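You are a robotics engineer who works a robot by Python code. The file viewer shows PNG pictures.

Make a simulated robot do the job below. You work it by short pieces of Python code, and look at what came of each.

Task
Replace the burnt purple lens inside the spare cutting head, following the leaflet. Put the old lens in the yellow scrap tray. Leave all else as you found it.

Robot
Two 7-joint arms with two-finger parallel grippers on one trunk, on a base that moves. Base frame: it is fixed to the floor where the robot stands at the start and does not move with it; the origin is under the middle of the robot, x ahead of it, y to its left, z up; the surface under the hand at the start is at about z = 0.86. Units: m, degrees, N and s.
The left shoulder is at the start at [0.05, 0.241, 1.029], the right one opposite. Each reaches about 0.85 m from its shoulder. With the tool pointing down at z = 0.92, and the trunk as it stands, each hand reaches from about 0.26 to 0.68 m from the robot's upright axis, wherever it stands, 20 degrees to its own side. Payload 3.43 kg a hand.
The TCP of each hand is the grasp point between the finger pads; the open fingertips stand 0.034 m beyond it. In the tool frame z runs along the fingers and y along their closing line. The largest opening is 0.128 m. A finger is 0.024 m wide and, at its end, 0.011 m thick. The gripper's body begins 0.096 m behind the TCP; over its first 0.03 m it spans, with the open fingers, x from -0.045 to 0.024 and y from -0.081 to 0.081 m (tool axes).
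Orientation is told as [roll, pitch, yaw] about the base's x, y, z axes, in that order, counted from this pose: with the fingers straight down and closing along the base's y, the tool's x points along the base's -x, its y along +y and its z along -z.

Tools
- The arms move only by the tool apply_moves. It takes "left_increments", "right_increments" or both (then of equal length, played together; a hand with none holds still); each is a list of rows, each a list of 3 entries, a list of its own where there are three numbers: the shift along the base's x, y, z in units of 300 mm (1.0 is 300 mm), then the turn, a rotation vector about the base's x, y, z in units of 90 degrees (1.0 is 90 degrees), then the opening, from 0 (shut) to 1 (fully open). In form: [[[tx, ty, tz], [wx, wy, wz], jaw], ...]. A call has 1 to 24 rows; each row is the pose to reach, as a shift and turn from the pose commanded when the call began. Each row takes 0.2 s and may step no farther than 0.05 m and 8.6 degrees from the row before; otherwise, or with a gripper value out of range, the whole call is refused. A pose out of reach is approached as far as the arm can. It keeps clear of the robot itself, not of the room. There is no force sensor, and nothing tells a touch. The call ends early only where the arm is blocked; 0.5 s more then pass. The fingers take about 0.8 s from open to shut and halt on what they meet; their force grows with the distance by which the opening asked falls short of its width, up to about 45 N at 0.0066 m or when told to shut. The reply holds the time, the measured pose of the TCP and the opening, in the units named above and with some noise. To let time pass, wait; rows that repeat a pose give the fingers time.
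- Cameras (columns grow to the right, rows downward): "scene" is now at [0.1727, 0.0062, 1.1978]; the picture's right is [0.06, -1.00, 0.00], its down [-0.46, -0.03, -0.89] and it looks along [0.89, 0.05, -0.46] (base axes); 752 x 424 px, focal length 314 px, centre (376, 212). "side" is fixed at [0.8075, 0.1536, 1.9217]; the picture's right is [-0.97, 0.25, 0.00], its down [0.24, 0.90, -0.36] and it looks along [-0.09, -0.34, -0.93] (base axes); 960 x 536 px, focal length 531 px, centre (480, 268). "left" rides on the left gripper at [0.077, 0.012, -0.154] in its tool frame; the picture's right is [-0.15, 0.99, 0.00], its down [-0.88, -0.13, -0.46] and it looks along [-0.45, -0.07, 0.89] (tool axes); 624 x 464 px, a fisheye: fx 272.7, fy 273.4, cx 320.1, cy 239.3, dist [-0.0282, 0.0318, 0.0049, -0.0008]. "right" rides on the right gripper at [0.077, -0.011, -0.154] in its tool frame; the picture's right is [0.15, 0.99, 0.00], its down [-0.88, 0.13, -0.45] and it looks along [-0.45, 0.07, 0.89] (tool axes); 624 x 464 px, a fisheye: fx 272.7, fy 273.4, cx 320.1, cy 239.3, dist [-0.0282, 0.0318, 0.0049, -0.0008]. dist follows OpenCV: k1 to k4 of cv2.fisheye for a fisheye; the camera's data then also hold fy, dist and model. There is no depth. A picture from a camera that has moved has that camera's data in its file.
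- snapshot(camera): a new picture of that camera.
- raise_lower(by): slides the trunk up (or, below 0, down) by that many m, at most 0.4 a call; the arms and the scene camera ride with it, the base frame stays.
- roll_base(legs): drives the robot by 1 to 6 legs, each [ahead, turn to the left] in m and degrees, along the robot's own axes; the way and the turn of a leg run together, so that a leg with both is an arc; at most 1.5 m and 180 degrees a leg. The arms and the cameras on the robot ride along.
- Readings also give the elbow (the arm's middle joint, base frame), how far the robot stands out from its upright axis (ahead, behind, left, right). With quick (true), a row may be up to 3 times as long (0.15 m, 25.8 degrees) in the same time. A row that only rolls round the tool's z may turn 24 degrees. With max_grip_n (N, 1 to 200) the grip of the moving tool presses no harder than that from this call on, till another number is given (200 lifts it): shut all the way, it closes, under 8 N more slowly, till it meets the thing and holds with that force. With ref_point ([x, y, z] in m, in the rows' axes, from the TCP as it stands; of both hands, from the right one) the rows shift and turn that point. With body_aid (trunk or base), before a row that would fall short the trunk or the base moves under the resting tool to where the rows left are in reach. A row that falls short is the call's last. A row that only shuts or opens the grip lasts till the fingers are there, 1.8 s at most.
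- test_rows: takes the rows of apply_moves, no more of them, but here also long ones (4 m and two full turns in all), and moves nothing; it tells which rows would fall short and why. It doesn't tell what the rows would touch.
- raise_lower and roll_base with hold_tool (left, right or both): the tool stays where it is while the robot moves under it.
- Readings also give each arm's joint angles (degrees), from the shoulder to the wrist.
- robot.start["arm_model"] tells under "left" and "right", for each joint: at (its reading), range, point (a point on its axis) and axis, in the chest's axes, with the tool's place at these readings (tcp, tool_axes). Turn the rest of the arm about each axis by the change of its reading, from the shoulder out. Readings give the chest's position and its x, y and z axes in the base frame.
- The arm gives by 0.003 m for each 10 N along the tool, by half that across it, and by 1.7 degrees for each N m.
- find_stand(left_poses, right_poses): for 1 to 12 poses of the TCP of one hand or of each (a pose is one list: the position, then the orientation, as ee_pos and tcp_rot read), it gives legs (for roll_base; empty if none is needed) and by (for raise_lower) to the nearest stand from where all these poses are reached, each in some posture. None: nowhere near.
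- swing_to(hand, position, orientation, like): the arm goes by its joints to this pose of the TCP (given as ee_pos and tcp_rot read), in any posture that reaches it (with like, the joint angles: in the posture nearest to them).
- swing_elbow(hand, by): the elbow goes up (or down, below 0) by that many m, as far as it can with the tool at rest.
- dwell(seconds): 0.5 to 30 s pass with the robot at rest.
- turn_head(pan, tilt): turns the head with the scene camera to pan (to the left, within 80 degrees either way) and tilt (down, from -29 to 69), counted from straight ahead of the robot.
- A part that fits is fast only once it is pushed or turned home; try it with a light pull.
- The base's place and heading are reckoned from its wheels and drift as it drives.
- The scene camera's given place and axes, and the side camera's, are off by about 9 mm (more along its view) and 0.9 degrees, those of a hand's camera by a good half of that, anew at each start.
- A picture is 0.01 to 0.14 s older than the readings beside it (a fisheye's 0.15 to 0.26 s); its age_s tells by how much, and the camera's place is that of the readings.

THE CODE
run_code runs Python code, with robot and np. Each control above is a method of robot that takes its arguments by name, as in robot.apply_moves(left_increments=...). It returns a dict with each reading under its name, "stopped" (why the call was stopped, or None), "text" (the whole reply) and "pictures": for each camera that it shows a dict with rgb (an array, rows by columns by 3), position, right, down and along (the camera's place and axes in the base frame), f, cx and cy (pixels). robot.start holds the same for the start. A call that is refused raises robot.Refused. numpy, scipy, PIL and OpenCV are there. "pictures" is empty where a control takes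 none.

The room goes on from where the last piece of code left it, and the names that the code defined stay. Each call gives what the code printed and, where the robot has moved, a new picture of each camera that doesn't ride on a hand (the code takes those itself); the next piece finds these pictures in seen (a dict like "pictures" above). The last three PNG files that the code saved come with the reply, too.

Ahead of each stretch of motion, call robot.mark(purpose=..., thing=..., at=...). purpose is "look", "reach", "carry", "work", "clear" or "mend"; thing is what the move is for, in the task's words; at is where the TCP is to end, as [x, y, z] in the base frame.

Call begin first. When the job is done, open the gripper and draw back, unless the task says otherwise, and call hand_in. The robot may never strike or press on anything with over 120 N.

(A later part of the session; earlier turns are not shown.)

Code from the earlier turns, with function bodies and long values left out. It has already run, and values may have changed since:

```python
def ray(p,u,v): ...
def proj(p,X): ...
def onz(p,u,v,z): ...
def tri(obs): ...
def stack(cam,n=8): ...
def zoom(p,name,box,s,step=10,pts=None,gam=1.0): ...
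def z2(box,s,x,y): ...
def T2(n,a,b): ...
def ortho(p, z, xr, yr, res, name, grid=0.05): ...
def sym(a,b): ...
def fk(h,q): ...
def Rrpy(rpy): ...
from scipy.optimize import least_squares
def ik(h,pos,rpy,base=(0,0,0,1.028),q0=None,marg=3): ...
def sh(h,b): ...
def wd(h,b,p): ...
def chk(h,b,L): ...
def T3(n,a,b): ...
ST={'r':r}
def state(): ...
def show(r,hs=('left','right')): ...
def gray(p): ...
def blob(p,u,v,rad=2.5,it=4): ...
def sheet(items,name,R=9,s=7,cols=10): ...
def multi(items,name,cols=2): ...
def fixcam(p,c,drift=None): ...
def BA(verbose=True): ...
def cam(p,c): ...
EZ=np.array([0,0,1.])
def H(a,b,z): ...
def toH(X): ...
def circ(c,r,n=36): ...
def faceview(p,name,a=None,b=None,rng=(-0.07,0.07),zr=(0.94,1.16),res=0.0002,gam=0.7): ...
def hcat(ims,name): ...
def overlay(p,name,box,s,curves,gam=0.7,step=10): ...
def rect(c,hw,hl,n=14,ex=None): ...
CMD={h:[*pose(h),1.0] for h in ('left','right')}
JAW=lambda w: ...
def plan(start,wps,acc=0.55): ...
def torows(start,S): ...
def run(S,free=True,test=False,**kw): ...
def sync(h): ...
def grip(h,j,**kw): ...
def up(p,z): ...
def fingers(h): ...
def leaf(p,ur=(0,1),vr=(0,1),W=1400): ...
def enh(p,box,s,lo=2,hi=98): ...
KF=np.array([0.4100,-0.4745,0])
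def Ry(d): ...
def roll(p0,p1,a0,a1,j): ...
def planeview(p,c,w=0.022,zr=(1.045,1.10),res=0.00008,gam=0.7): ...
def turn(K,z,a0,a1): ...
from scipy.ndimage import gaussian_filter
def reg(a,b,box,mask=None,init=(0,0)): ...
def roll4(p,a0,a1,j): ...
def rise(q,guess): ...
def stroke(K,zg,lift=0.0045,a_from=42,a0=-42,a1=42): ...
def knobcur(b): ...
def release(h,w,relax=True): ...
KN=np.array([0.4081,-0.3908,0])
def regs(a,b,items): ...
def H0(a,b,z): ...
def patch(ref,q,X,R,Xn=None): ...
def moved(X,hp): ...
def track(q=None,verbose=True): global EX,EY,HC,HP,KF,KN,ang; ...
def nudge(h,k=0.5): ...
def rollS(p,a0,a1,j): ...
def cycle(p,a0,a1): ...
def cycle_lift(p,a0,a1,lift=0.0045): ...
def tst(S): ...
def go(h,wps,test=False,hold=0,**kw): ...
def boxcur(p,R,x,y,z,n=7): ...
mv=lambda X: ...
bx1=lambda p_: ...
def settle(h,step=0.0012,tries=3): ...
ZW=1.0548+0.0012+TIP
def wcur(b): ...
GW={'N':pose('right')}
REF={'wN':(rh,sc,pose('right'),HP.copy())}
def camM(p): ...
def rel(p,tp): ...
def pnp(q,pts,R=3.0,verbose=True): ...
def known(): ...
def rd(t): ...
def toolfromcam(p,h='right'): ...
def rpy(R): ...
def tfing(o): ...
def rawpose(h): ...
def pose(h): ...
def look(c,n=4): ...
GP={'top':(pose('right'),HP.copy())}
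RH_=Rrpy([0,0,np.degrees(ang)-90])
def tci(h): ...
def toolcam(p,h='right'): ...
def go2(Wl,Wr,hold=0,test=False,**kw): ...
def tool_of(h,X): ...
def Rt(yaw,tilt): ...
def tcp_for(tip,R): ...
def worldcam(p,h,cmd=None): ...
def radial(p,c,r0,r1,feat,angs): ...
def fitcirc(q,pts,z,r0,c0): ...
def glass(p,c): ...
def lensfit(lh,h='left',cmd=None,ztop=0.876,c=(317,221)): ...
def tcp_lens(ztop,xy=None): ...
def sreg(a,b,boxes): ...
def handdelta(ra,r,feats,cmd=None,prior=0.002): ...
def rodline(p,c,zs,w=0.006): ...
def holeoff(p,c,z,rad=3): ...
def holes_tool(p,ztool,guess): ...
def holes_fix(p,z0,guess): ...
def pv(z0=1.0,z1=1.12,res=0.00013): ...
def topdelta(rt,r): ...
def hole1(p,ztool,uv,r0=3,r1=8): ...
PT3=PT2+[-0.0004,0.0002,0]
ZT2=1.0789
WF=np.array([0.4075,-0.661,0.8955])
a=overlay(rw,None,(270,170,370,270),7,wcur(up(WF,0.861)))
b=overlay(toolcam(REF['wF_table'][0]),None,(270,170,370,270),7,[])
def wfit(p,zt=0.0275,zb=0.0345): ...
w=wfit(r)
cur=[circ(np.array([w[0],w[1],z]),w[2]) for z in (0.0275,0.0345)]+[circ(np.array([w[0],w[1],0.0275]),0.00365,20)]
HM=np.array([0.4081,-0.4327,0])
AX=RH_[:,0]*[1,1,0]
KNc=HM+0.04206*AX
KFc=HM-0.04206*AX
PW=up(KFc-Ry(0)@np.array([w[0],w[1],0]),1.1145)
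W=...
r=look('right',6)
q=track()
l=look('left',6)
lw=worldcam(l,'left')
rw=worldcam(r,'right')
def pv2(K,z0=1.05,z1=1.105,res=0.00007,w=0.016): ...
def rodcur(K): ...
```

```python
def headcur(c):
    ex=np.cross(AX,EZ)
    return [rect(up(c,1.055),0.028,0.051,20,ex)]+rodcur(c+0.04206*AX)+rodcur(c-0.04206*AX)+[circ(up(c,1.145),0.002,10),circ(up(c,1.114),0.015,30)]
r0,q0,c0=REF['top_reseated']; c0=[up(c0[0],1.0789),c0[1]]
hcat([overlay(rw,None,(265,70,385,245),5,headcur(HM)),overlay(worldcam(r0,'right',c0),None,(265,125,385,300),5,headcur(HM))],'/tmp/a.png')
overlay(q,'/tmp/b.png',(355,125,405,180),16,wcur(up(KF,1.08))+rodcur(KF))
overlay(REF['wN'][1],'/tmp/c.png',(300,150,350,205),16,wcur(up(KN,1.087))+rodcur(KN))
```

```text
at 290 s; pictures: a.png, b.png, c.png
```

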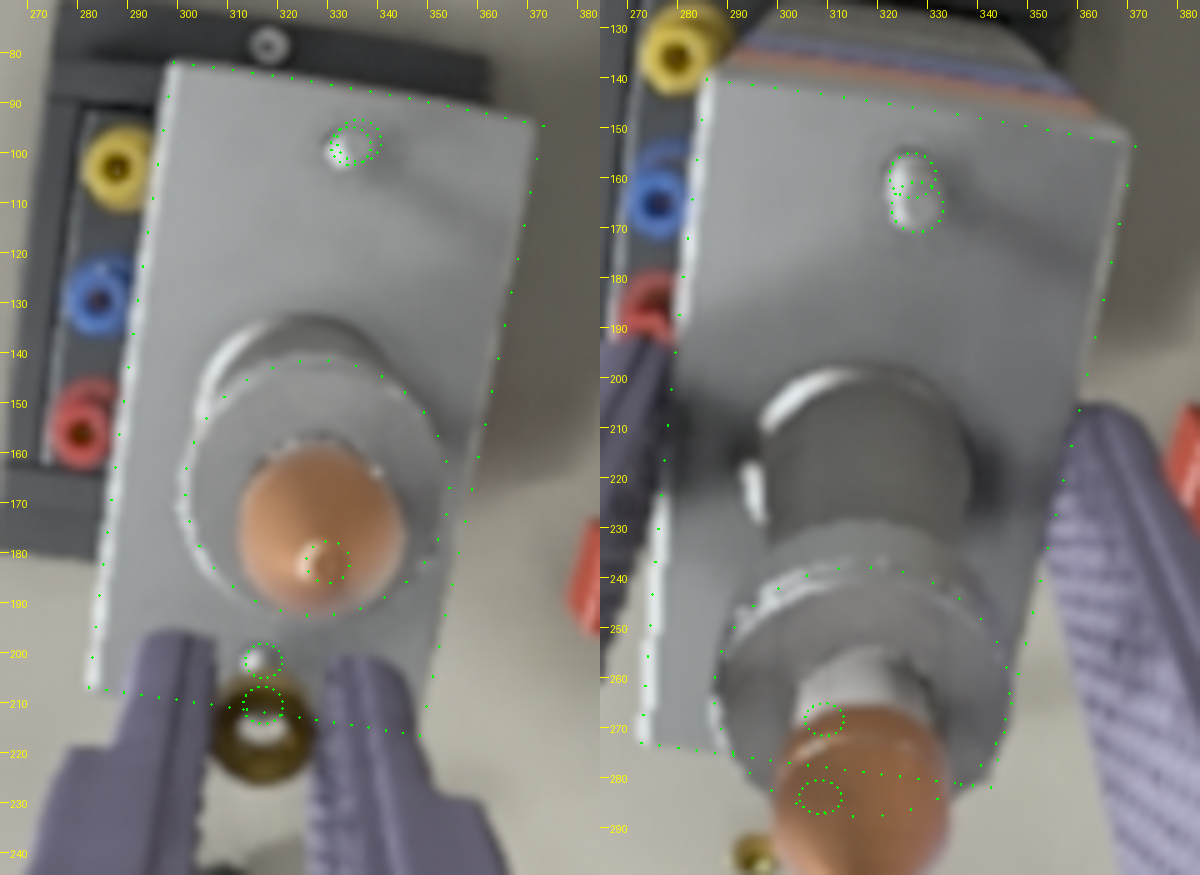

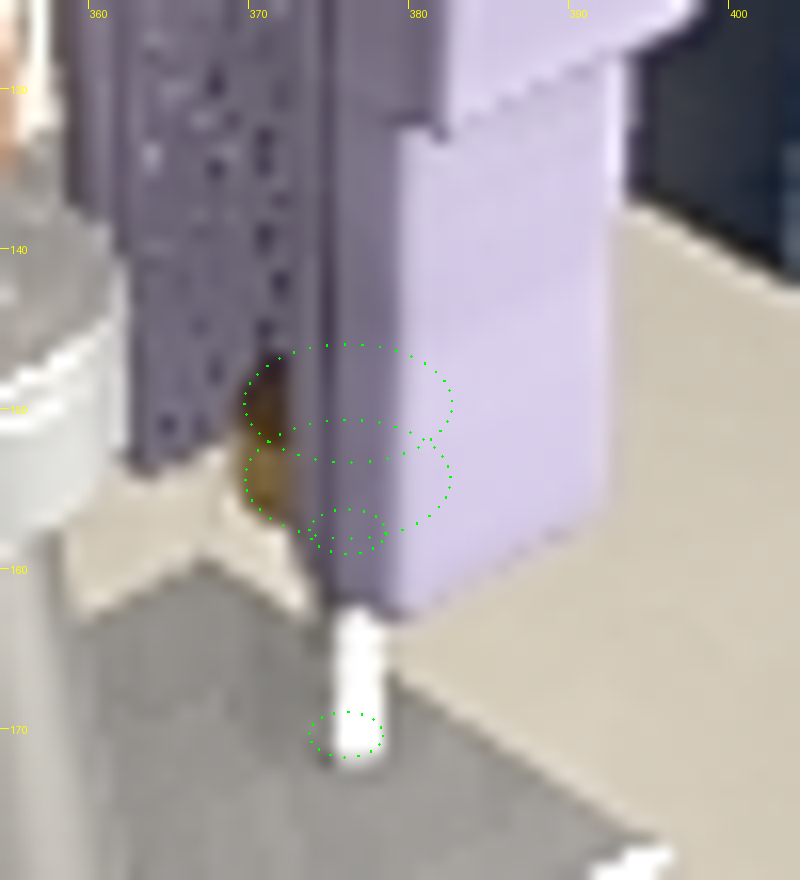

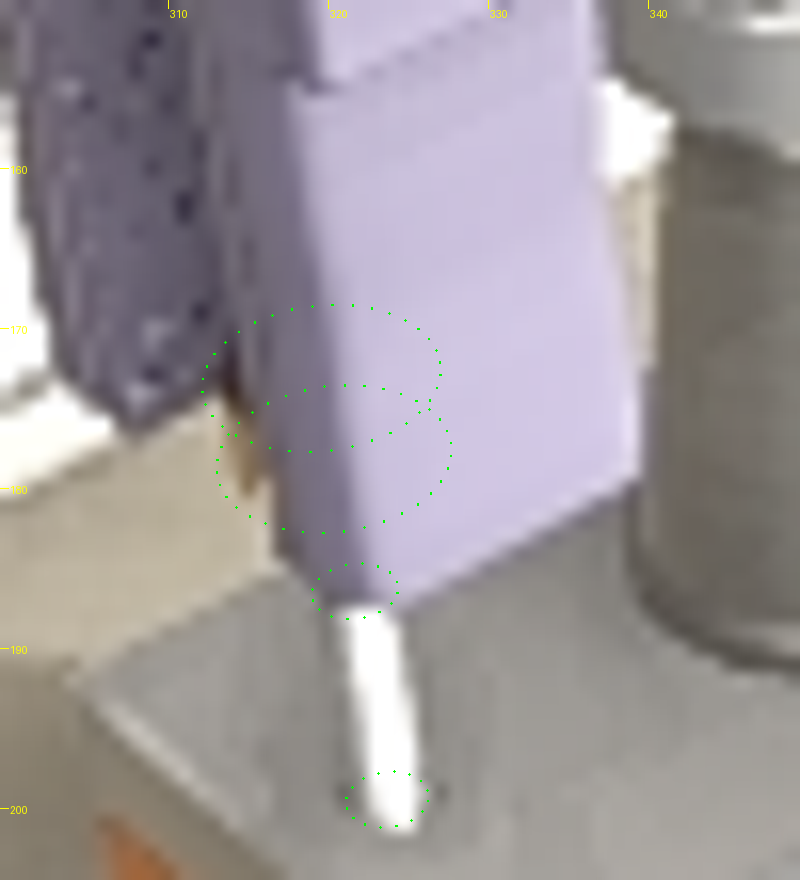

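```python
PW2=PW+[-0.0005,-0.00035,0]
go('right',[dict(p=up(PW2,1.1115),v=0.015,r=0.0),dict(p=up(PW2,1.1055),v=0.012)],hold=2)
r=look('right',6); q=track(); rw=worldcam(r,'right'); wfit(r)
hcat([overlay(rw,None,(290,180,345,240),12,rodcur(KFc)),overlay(q,None,(355,125,405,180),13,wcur(up(KF,1.071))+rodcur(KF))],'/tmp/a.png')
```

```text
t 291.2 right rows 6 pos [ 0.4084 -0.4747  1.1064] err mm [-0.1  0.2  0.9] deg [ 0.2  0.  -0.1] open 0.0151 q [114   1 -94  62 -67  98 -75] 
track: static 12 head 7 shift mm [-0.853  -1.2719] yaw -0.17 rms px 0.05 KN [ 0.4069 -0.3916] KF [ 0.4087 -0.4755]
washer in tool mm [-1.21  0.28  6.16] sd 0.83
at 291 s; pictures: scene, side, a.png
```

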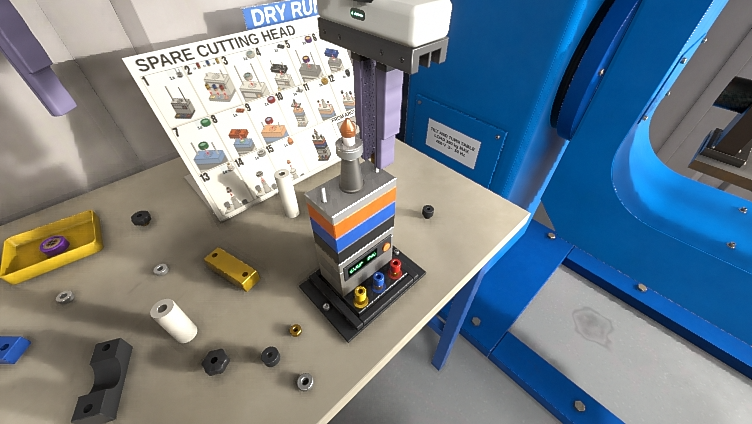

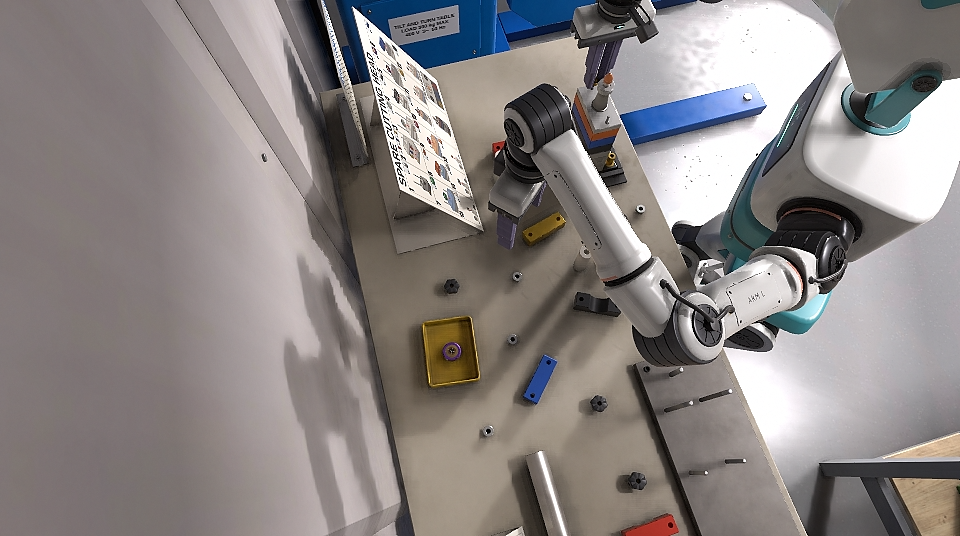

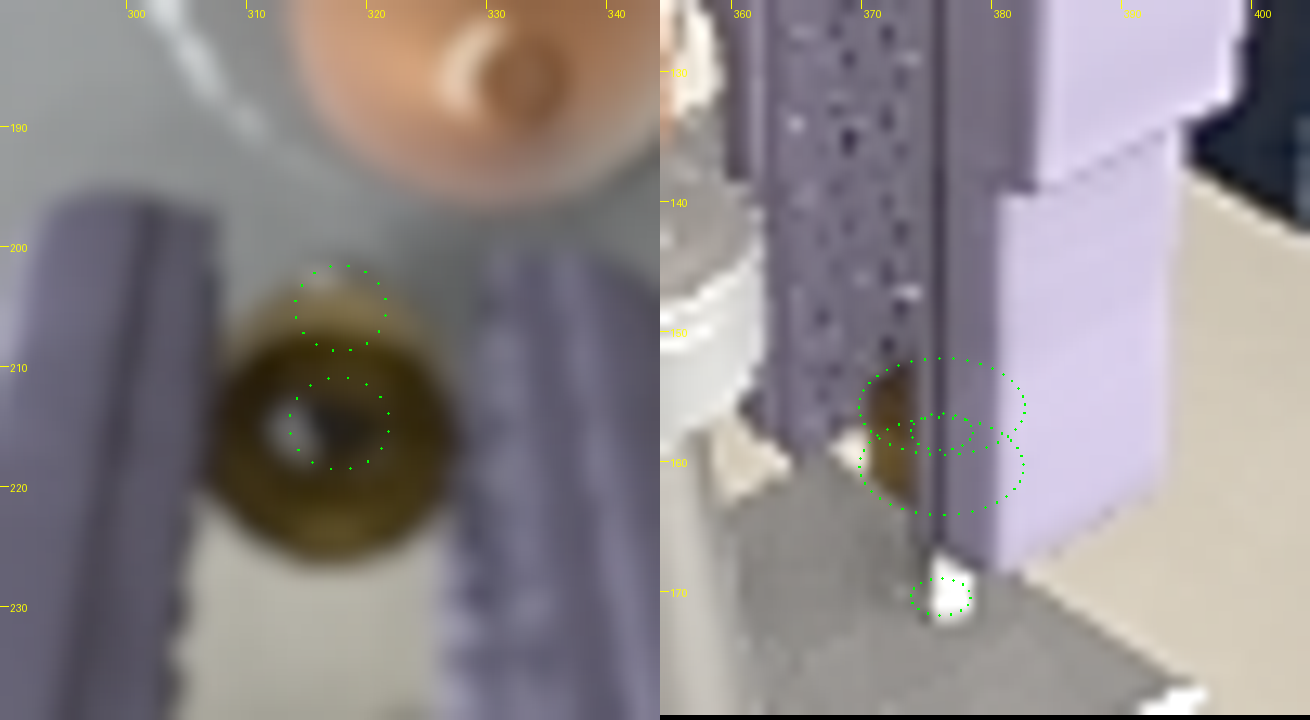

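```python
PW3=PW+[-0.0003,-0.0002,0]
go('right',[dict(p=up(PW3,1.0880),v=0.025)],hold=2)
r=look('right',6); q=track(); rw=worldcam(r,'right')
hcat([overlay(rw,None,(290,180,345,240),12,rodcur(KFc)),overlay(q,None,(355,135,405,190),13,wcur(up(KF,1.055))+rodcur(KF))],'/tmp/a.png')
```

```text
t 292.5 right rows 6 pos [ 0.4084 -0.475   1.0892] err mm [-0.2 -0.2  1.2] deg [ 0.2  0.  -0.3] open 0.0151 q [113   2 -96  64 -67  95 -75] 
track: static 12 head 7 shift mm [-0.8595 -1.3201] yaw -0.26 rms px 0.05 KN [ 0.407  -0.3916] KF [ 0.4086 -0.4756]
at 293 s; pictures: scene, side, a.png
```

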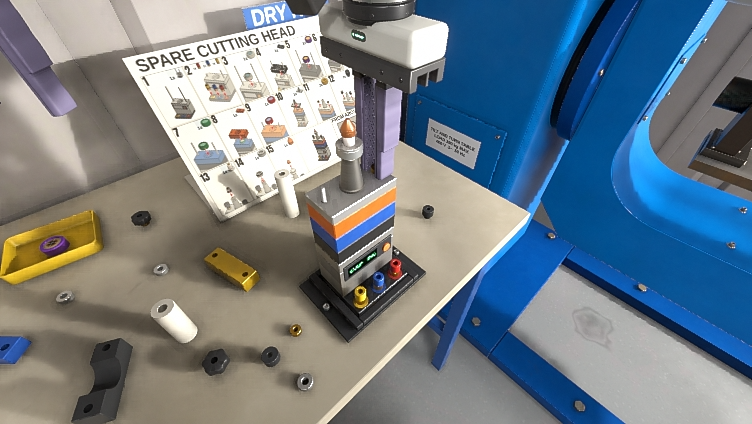

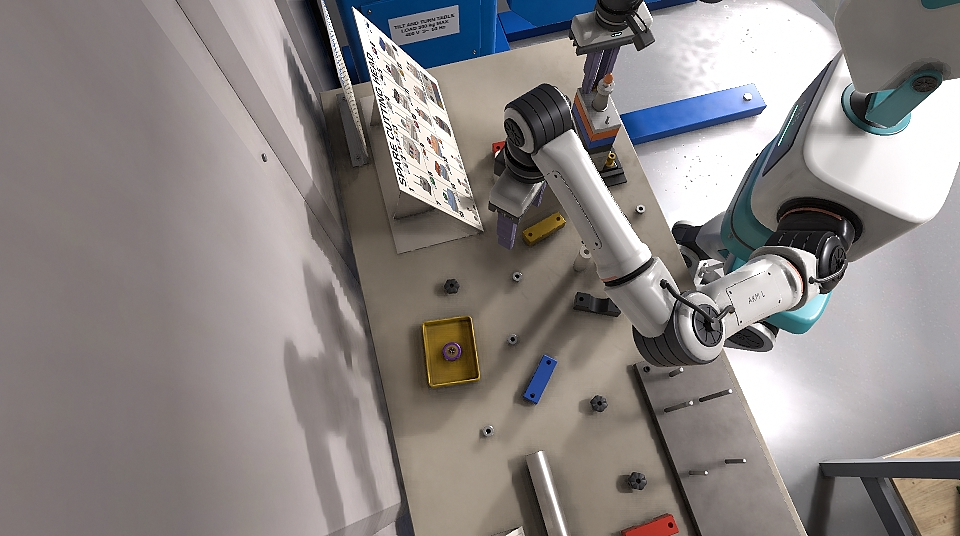

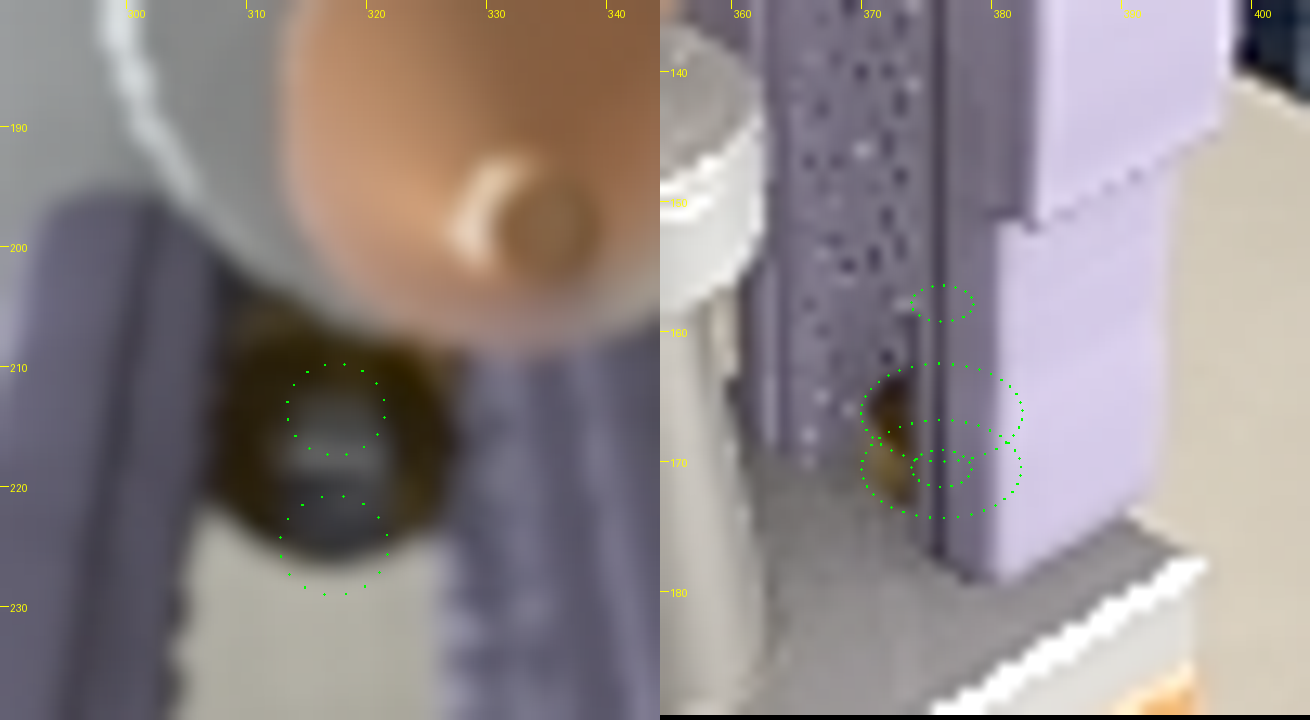

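```python
WN=np.array([0.3906,-0.303,0.8955])
W=[dict(p=up(PW3,1.128),v=0.12,r=0.015,j=JAW(0.062)),dict(p=up(KNc,1.128)+[0,0.01,0],r=0.01,v=0.2),dict(p=[0.40,-0.33,1.115],r=0.03,j=JAW(0.05)),dict(p=up(WN,1.04),r=0.04,j=JAW(0.03)),dict(p=up(WN,0.91),v=0.17)]
robot.mark(purpose='clear',thing='brass washer',at=up(PW3,1.128).tolist())
run({'right':[(up(PW3,1.0897),Ry(0),0.0),(up(PW3,1.0900),Ry(0),JAW(0.03)),(up(PW3,1.094),Ry(0),JAW(0.056))]})
robot.mark(purpose='reach',thing='brass washer',at=WN.tolist())
go('right',W,hold=2)
r=look('right',6); q=track(); rw=worldcam(r,'right')
hcat([overlay(rw,None,(270,170,370,270),7,wcur(up(WN,0.861))),overlay(q,None,(300,110,405,230),6,[])],'/tmp/a.png')
```

```text
t 294.0 right rows 3 pos [ 0.4082 -0.475   1.0944] err mm [-0.4 -0.2  0.4] deg [ 0.2  0.1 -0.1] open 0.0560 q [113   2 -96  64 -67  96 -75] 
t 296.8 right rows 14 pos [ 0.3898 -0.3032  0.909 ] err mm [-0.8 -0.2 -1. ] deg [ 0.4 -0.1 -0.3] open 0.0304 q [ 103  -12 -106   84  -75   73  -46] 
track: static 6 head 7 shift mm [-0.9314 -1.1784] yaw -0.21 rms px 0.08 KN [ 0.4069 -0.3915] KF [ 0.4086 -0.4755]
at 297 s; pictures: scene, side, a.png
```

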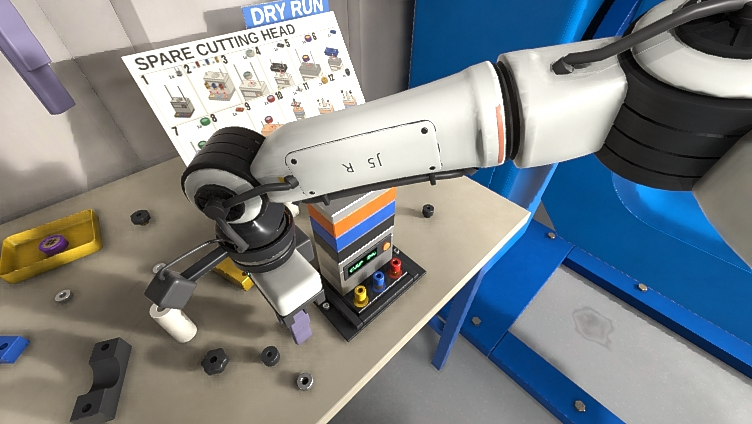

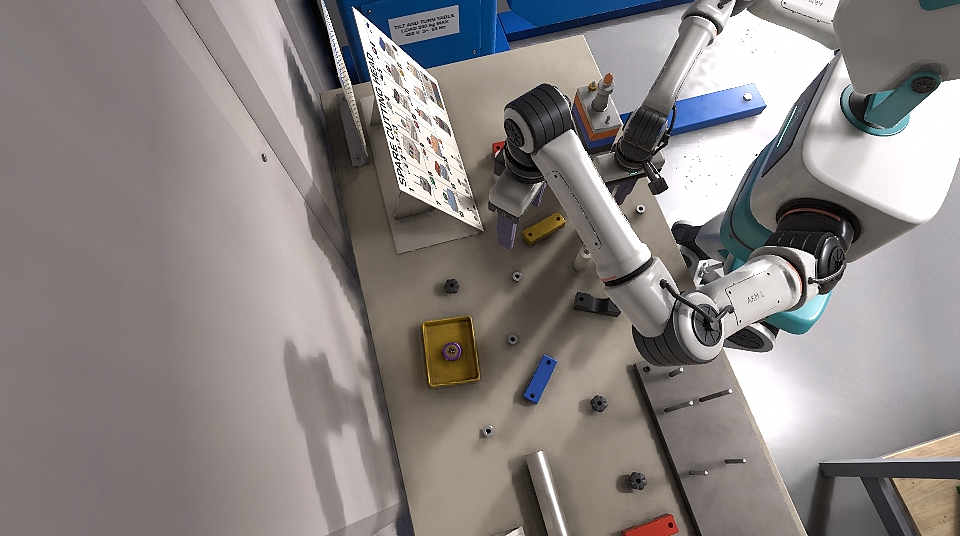

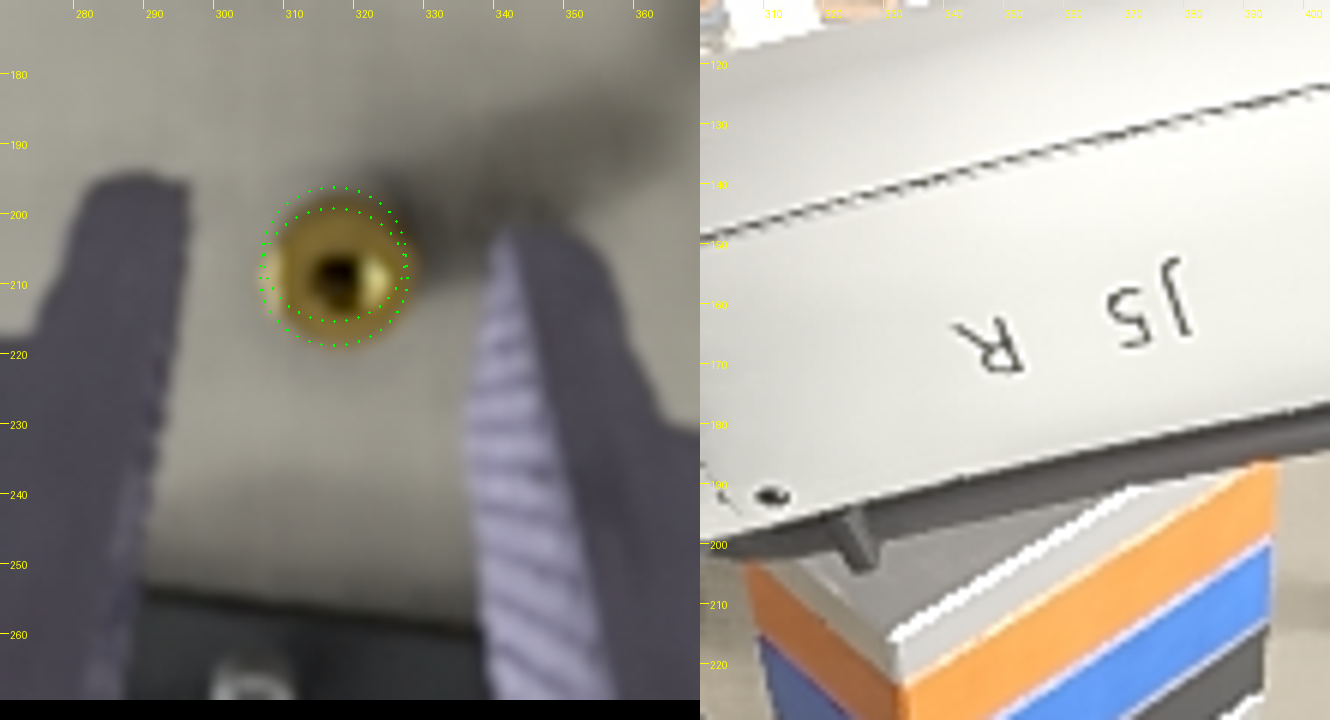

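```python
WN2=WN+[0.0006,-0.0002,0]
go('right',[dict(p=WN2,v=0.05,j=JAW(0.026))])
grip('right',0.0,max_grip_n=20)
r=look('right',6); w=wfit(r); rN=r
assert 0.0145<ST['r']['right_opening']<0.016 and np.hypot(w[0],w[1])<0.002
PW=up(KNc+[-0.0003,-0.0002,0]-Ry(0)@np.array([w[0],w[1],0]),1.1145)
robot.mark(purpose='carry',thing='brass washer',at=up(PW,ZW).tolist())
W=[dict(p=up(WN2,0.92),v=0.1,r=0.0),dict(p=up(WN2,1.05),r=0.04),dict(p=[0.40,-0.335,1.125],r=0.03),dict(p=up(PW,1.13),r=0.012,v=0.15),dict(p=PW,v=0.05)]
go('right',W,hold=2)
r=look('right',6); q=track(); l=look('left',6); lw=worldcam(l,'left'); rw=worldcam(r,'right')
pv2(KN)
hcat([overlay(rw,None,(290,180,345,240),12,rodcur(KNc)+[rect(up(HM,1.055),0.028,0.051,40,np.cross(AX,EZ))]),overlay(q,None,(300,155,350,210),13,wcur(up(KN,1.080))+rodcur(KN))],'/tmp/b.png')
overlay(q,'/tmp/c.png',(300,110,405,230),7,[])
```

```text
t 297.8 right rows 2 pos [ 0.3912 -0.3044  0.8964] err mm [-0.  -1.2  0.9] deg [ 0.3 -0.  -0.3] open 0.0295 q [ 101  -12 -108   83  -76   72  -46] 
t 299.2 right rows 1 pos [ 0.3912 -0.3045  0.8963] err mm [ 0.  -1.3  0.8] deg [ 0.3 -0.  -0.4] open 0.0152 q [ 101  -12 -108   83  -76   72  -46] 
washer in tool mm [0.79 0.05 7.33] sd 0.65
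t 302.0 right rows 13 pos [ 0.4073 -0.3917  1.115 ] err mm [ 0.3 -0.1  0.5] deg [ 0.2 -0.1 -0.4] open 0.0152 q [118  -4 -93  67 -62  96 -65] 
track: static 12 head 7 shift mm [-0.8831 -1.2394] yaw -0.21 rms px 0.10 KN [ 0.4069 -0.3915] KF [ 0.4087 -0.4755]
at 302 s; pictures: scene, side, a.png, b.png, c.png
```

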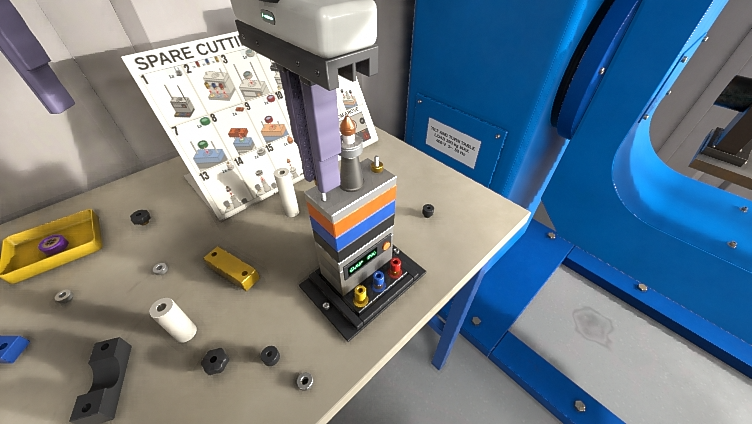

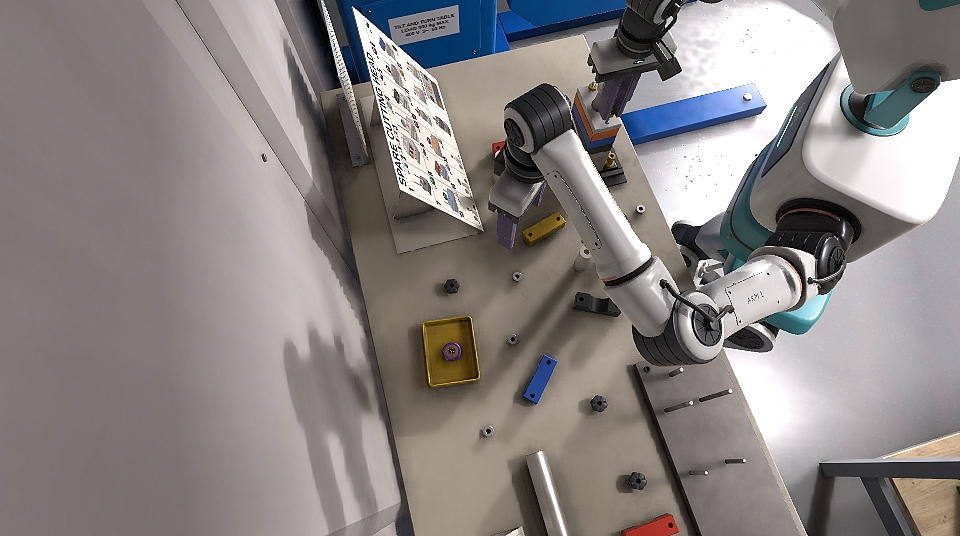

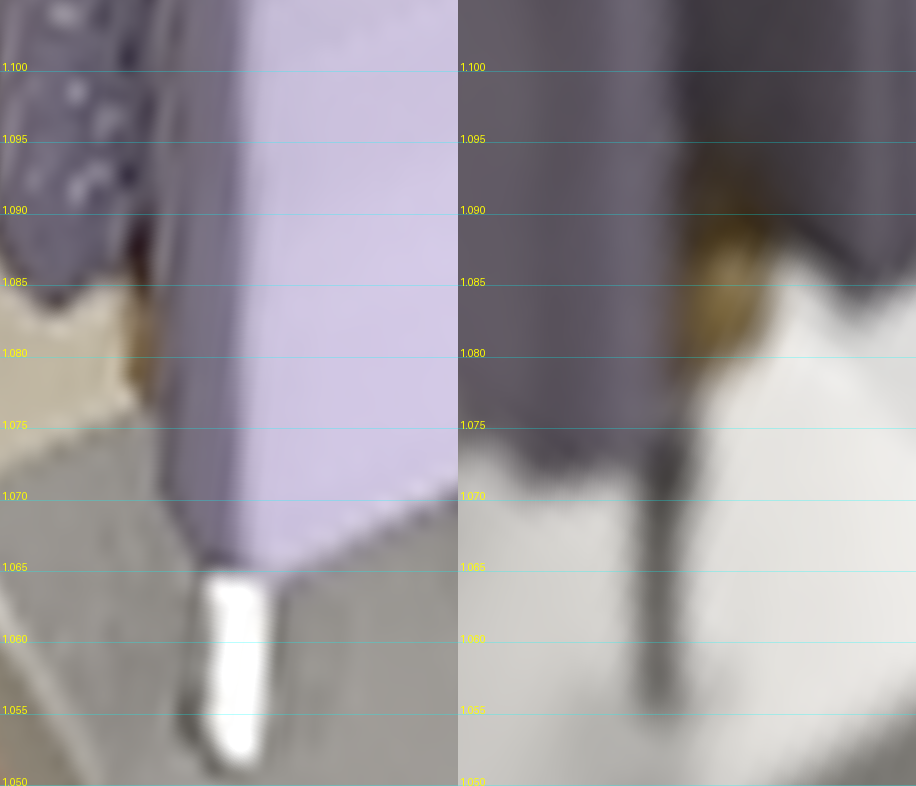

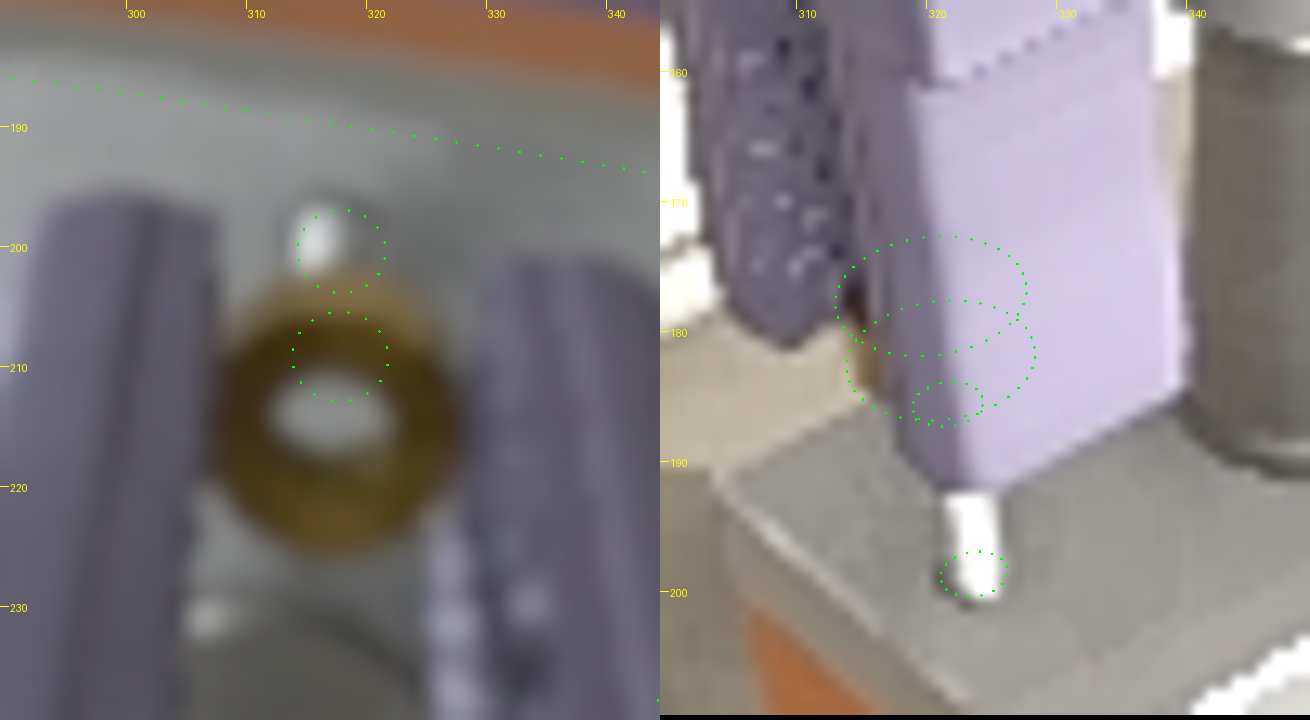

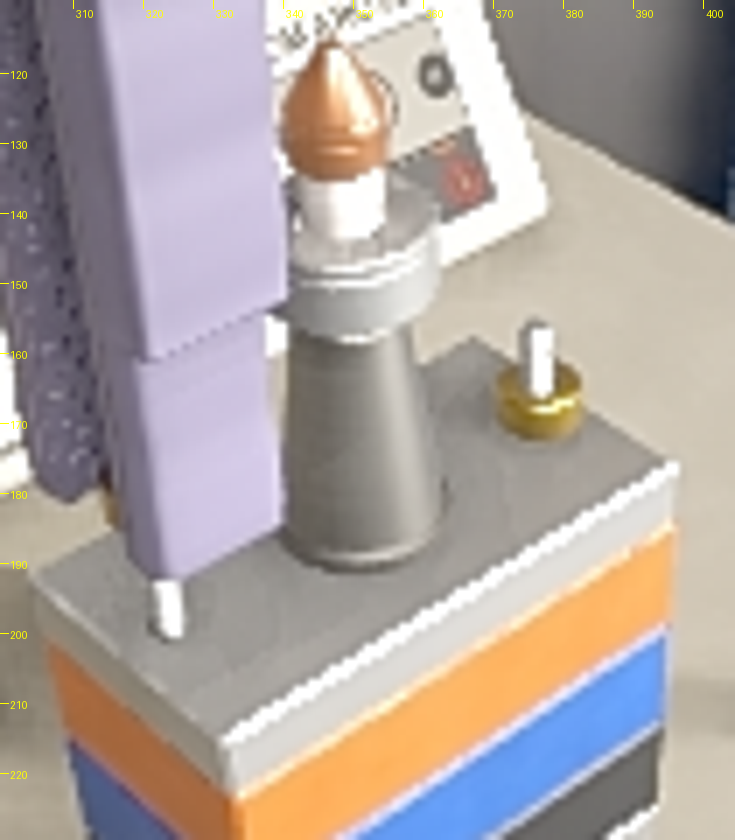

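```python
PW2=PW+[-0.0003,0.0004,0]
go('right',[dict(p=up(PW2,1.1115),v=0.015,r=0.0),dict(p=up(PW2,1.1055),v=0.012)],hold=2)
r=look('right',6); q=track(); rw=worldcam(r,'right'); l=look('left',4); lw=worldcam(l,'left'); pv2(KN)
hcat([overlay(rw,None,(290,180,345,240),12,rodcur(KNc)),overlay(q,None,(300,155,350,210),13,wcur(up(KN,1.071))+rodcur(KN))],'/tmp/b.png')
```

```text
t 303.2 right rows 6 pos [ 0.4072 -0.392   1.1055] err mm [ 0.6 -0.8  0. ] deg [ 0.2  0.  -0.3] open 0.0152 q [117  -4 -93  68 -63  95 -64] 
track: static 12 head 7 shift mm [-0.8906 -1.2423] yaw -0.20 rms px 0.10 KN [ 0.4069 -0.3915] KF [ 0.4087 -0.4755]
at 303 s; pictures: scene, side, a.png, b.png
```

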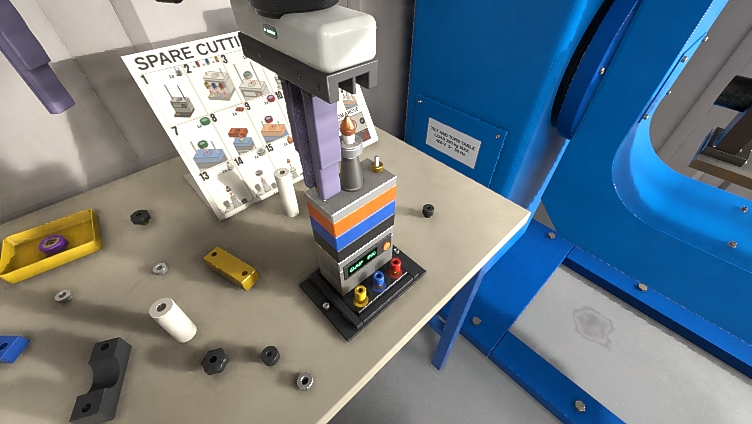

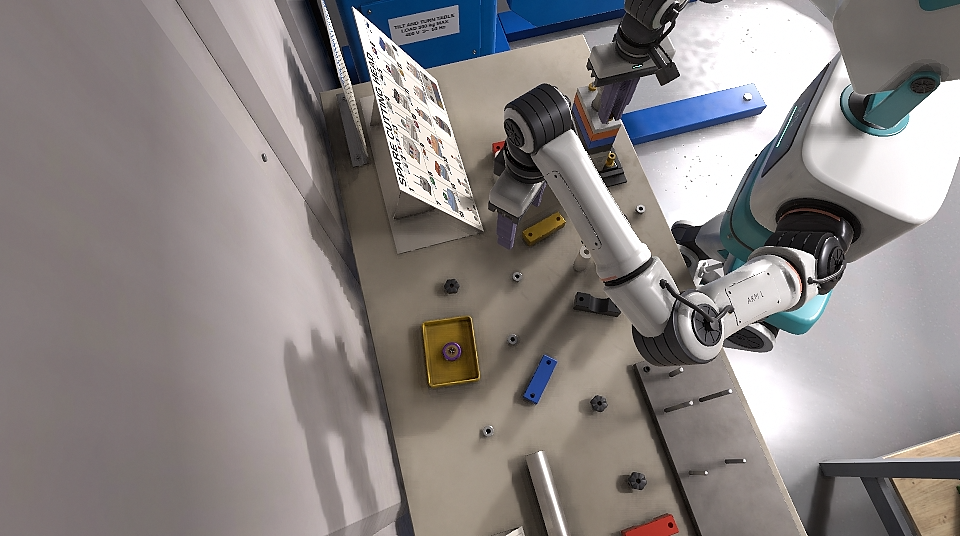

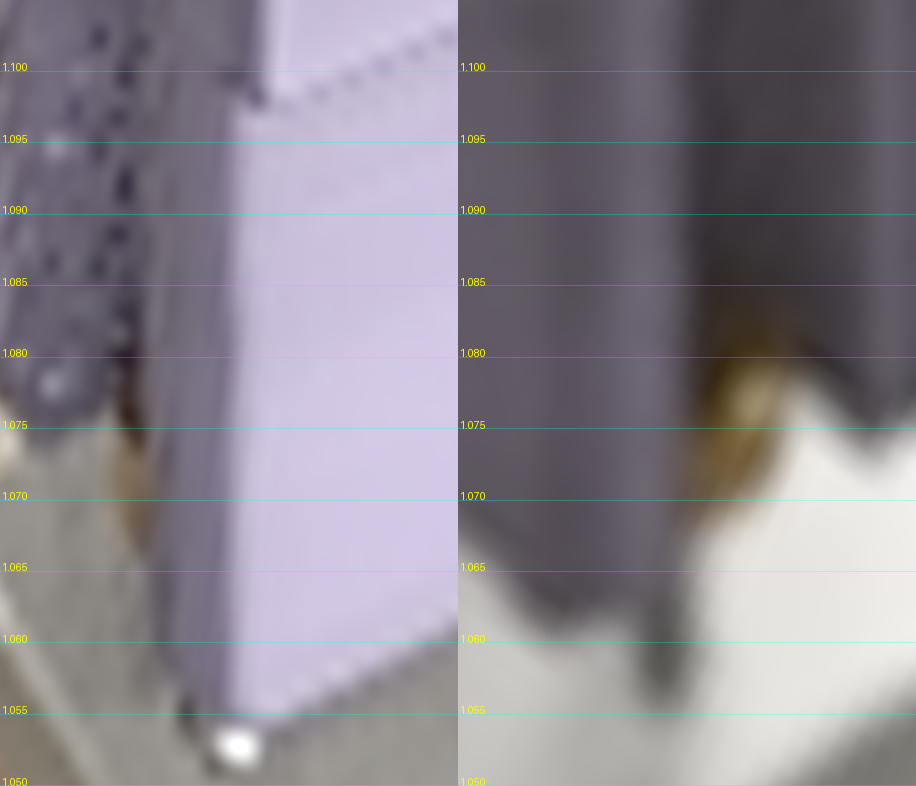

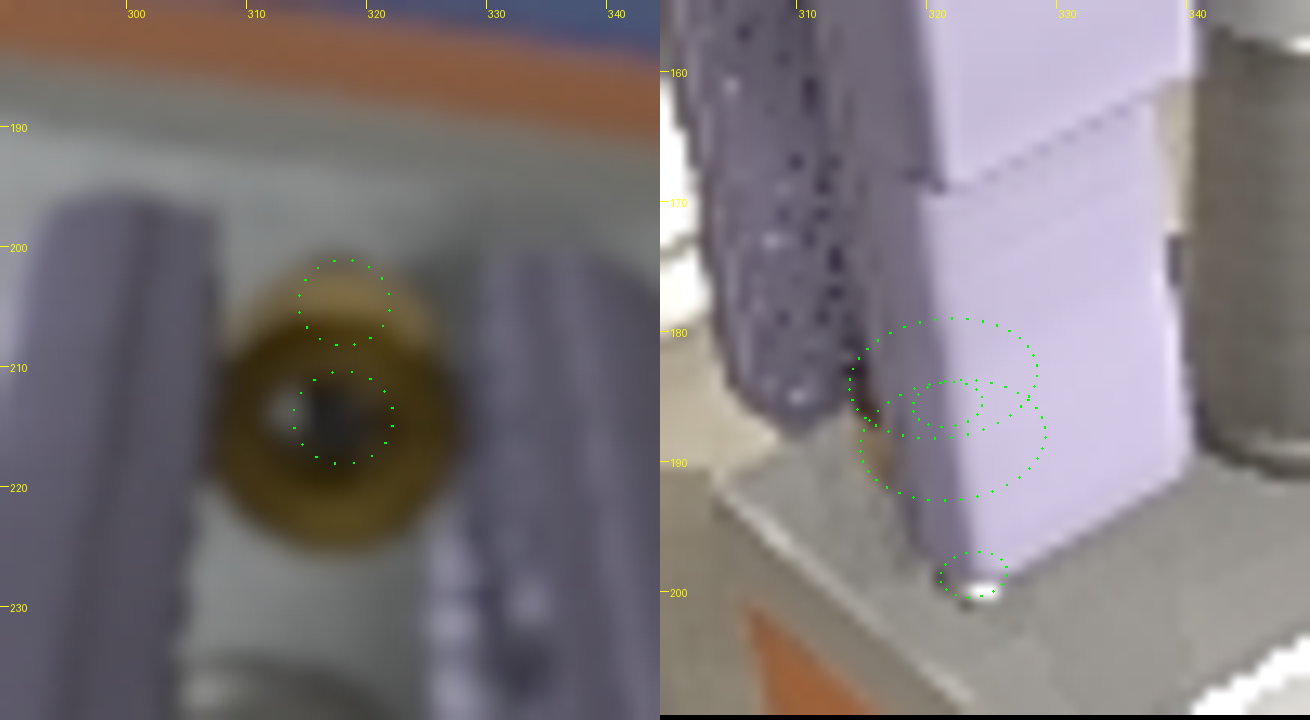

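```python
PW3=PW+[-0.0001,0.0002,0]
go('right',[dict(p=up(PW3,1.0882),v=0.025)],hold=1)
r=look('right',4); rw=worldcam(r,'right'); a=overlay(rw,None,(290,180,345,240),10,rodcur(KNc))
err=pose('right')[0][2]-1.0882; assert err<0.0035
robot.mark(purpose='clear',thing='brass washer',at=up(PW3,1.125).tolist())
run({'right':[(up(PW3,1.0897),Ry(0),0.0),(up(PW3,1.0900),Ry(0),JAW(0.036))]})
NK=np.array([0.3765,-0.2588,0.9005])
robot.mark(purpose='reach',thing='black knob',at=NK.tolist())
W=[dict(p=up(PW3,1.122),v=0.12,r=0.015),dict(p=[0.408,-0.345,1.125],r=0.02,R=Ry(8)),dict(p=[0.405,-0.295,1.11],r=0.04,R=Ry(25)),dict(p=up(NK,1.0),r=0.04,R=Ry(44)),dict(p=up(NK,0.925),v=0.15)]
go('right',W,hold=2)
r=look('right',6); rw=worldcam(r,'right')
hcat([a,overlay(rw,None,(270,160,370,260),7,knobcur(up(NK,0.861)))],'/tmp/a.png')
```

```text
t 304.3 right rows 5 pos [ 0.4074 -0.3909  1.0886] err mm [0.5 0.6 0.4] deg [ 0.4 -0.1 -0.3] open 0.0152 q [116  -4 -94  70 -64  93 -63] 
t 305.2 right rows 2 pos [ 0.4066 -0.3917  1.0909] err mm [-0.3 -0.3  0.9] deg [ 0.2 -0.1 -0.3] open 0.0362 q [116  -4 -94  70 -64  93 -63] 
t 308.1 right rows 14 pos [ 0.3757 -0.2591  0.9247] err mm [-0.8 -0.3 -0.3] deg [-0.1  0.  -0.3] open 0.0362 q [ 102  -15 -101   86  -78   77  -82]
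at 308 s; pictures: scene, side, a.png
```

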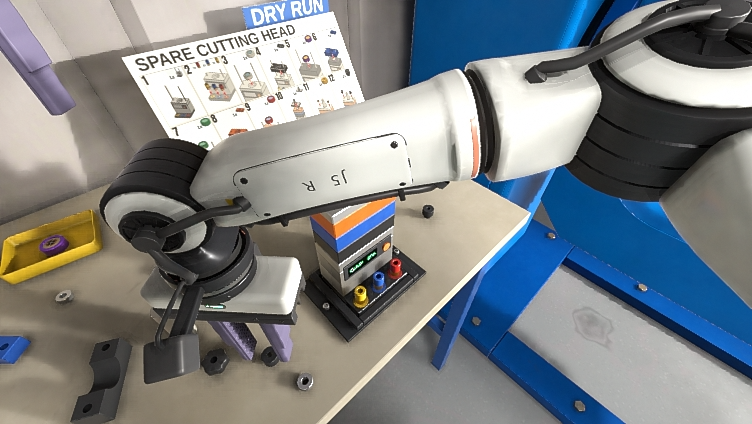

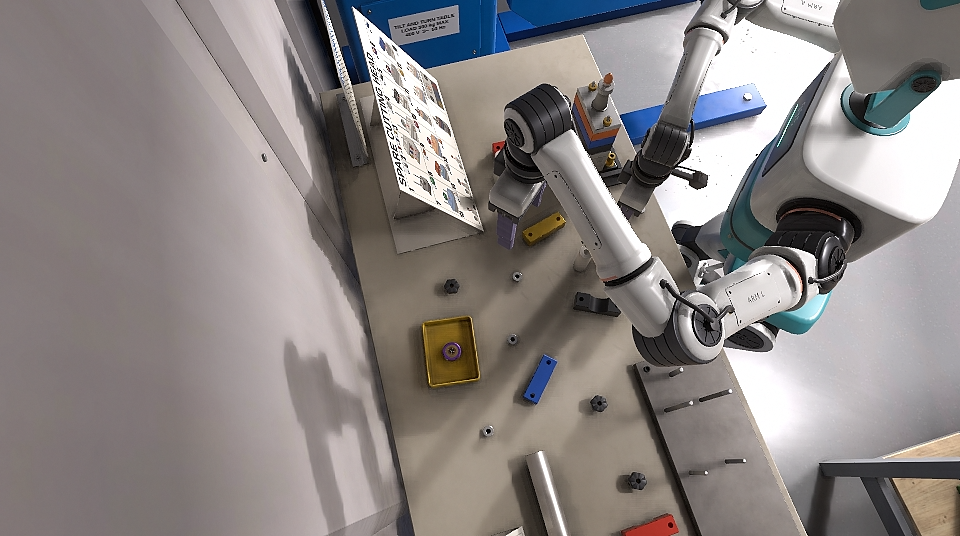

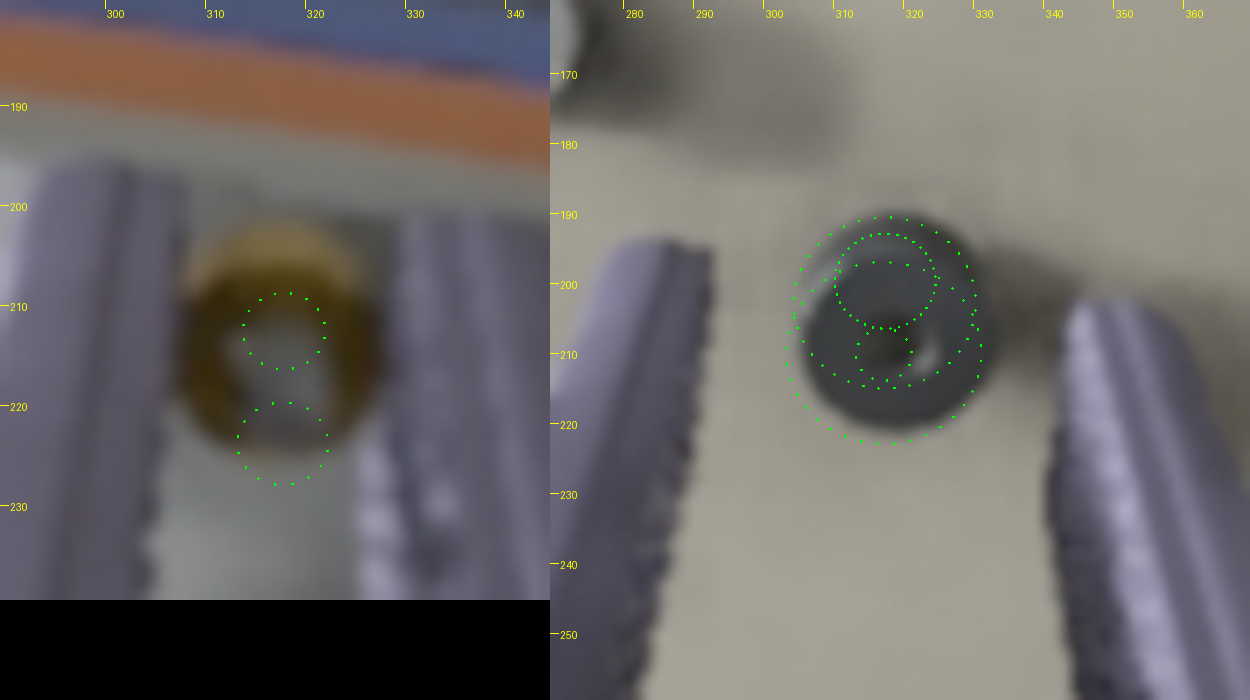

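```python
def kfit(p,z,c0,angs=np.r_[-20:201:8],r0=10,r1=20):
    feat=-gaussian_filter(gray(p),0.4); c=proj(p,up(c0,z) if len(c0)==3 else np.r_[c0,z])
    pts=radial(p,c,r0,r1,feat,angs); x,sd=fitcirc(p,pts,z,0.0105,c0); print('knob top at z',z,np.round(x*1000,2),'sd',round(sd*1000,2)); return x
for z in (0.883,0.885): x=kfit(rw,z,NK+[0.0003,0.002,0])
x2=kfit(rw,0.870,NK+[0.0003,0.002,0],np.r_[215:300:8])
print(GP)
ss=look('scene',6)
overlay(ss,'/tmp/a.png',(250,335,290,375),18,knobcur(up(NK,0.861)))
```

```text
knob top at z 0.883 [ 376.97 -257.1    10.73] sd 0.2
knob top at z 0.885 [ 376.27 -256.59   10.69] sd 0.64
knob top at z 0.87 [ 376.66 -257.13   10.53] sd 0.05
{'top': ((array([ 0.409 , -0.4335,  1.0788]), array([[-0.0208,  0.9998, -0.0003],
       [ 0.9998,  0.0208, -0.0031],
       [-0.0031, -0.0004, -1.    ]])), array([-0.0009, -0.0013, -0.0048])), 'orange': ((array([ 0.4078, -0.4322,  1.0548]), array([[-0.02  ,  0.9998,  0.0021],
       [ 0.9998,  0.02  , -0.0004],
       [-0.0004,  0.0021, -1.    ]])), array([-0.0008, -0.0013, -0.0049])), 'blue': ((array([ 0.4074, -0.4358,  1.0286]), array([[-0.0183,  0.9998,  0.0006],
       [ 0.9998,  0.0183,  0.0024],
       [ 0.0024,  0.0007, -1.    ]])), array([-0.0008, -0.0014, -0.0053]), array([ 0.4079, -0.4336,  1.0285]))}
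at 308 s; pictures: a.png
```

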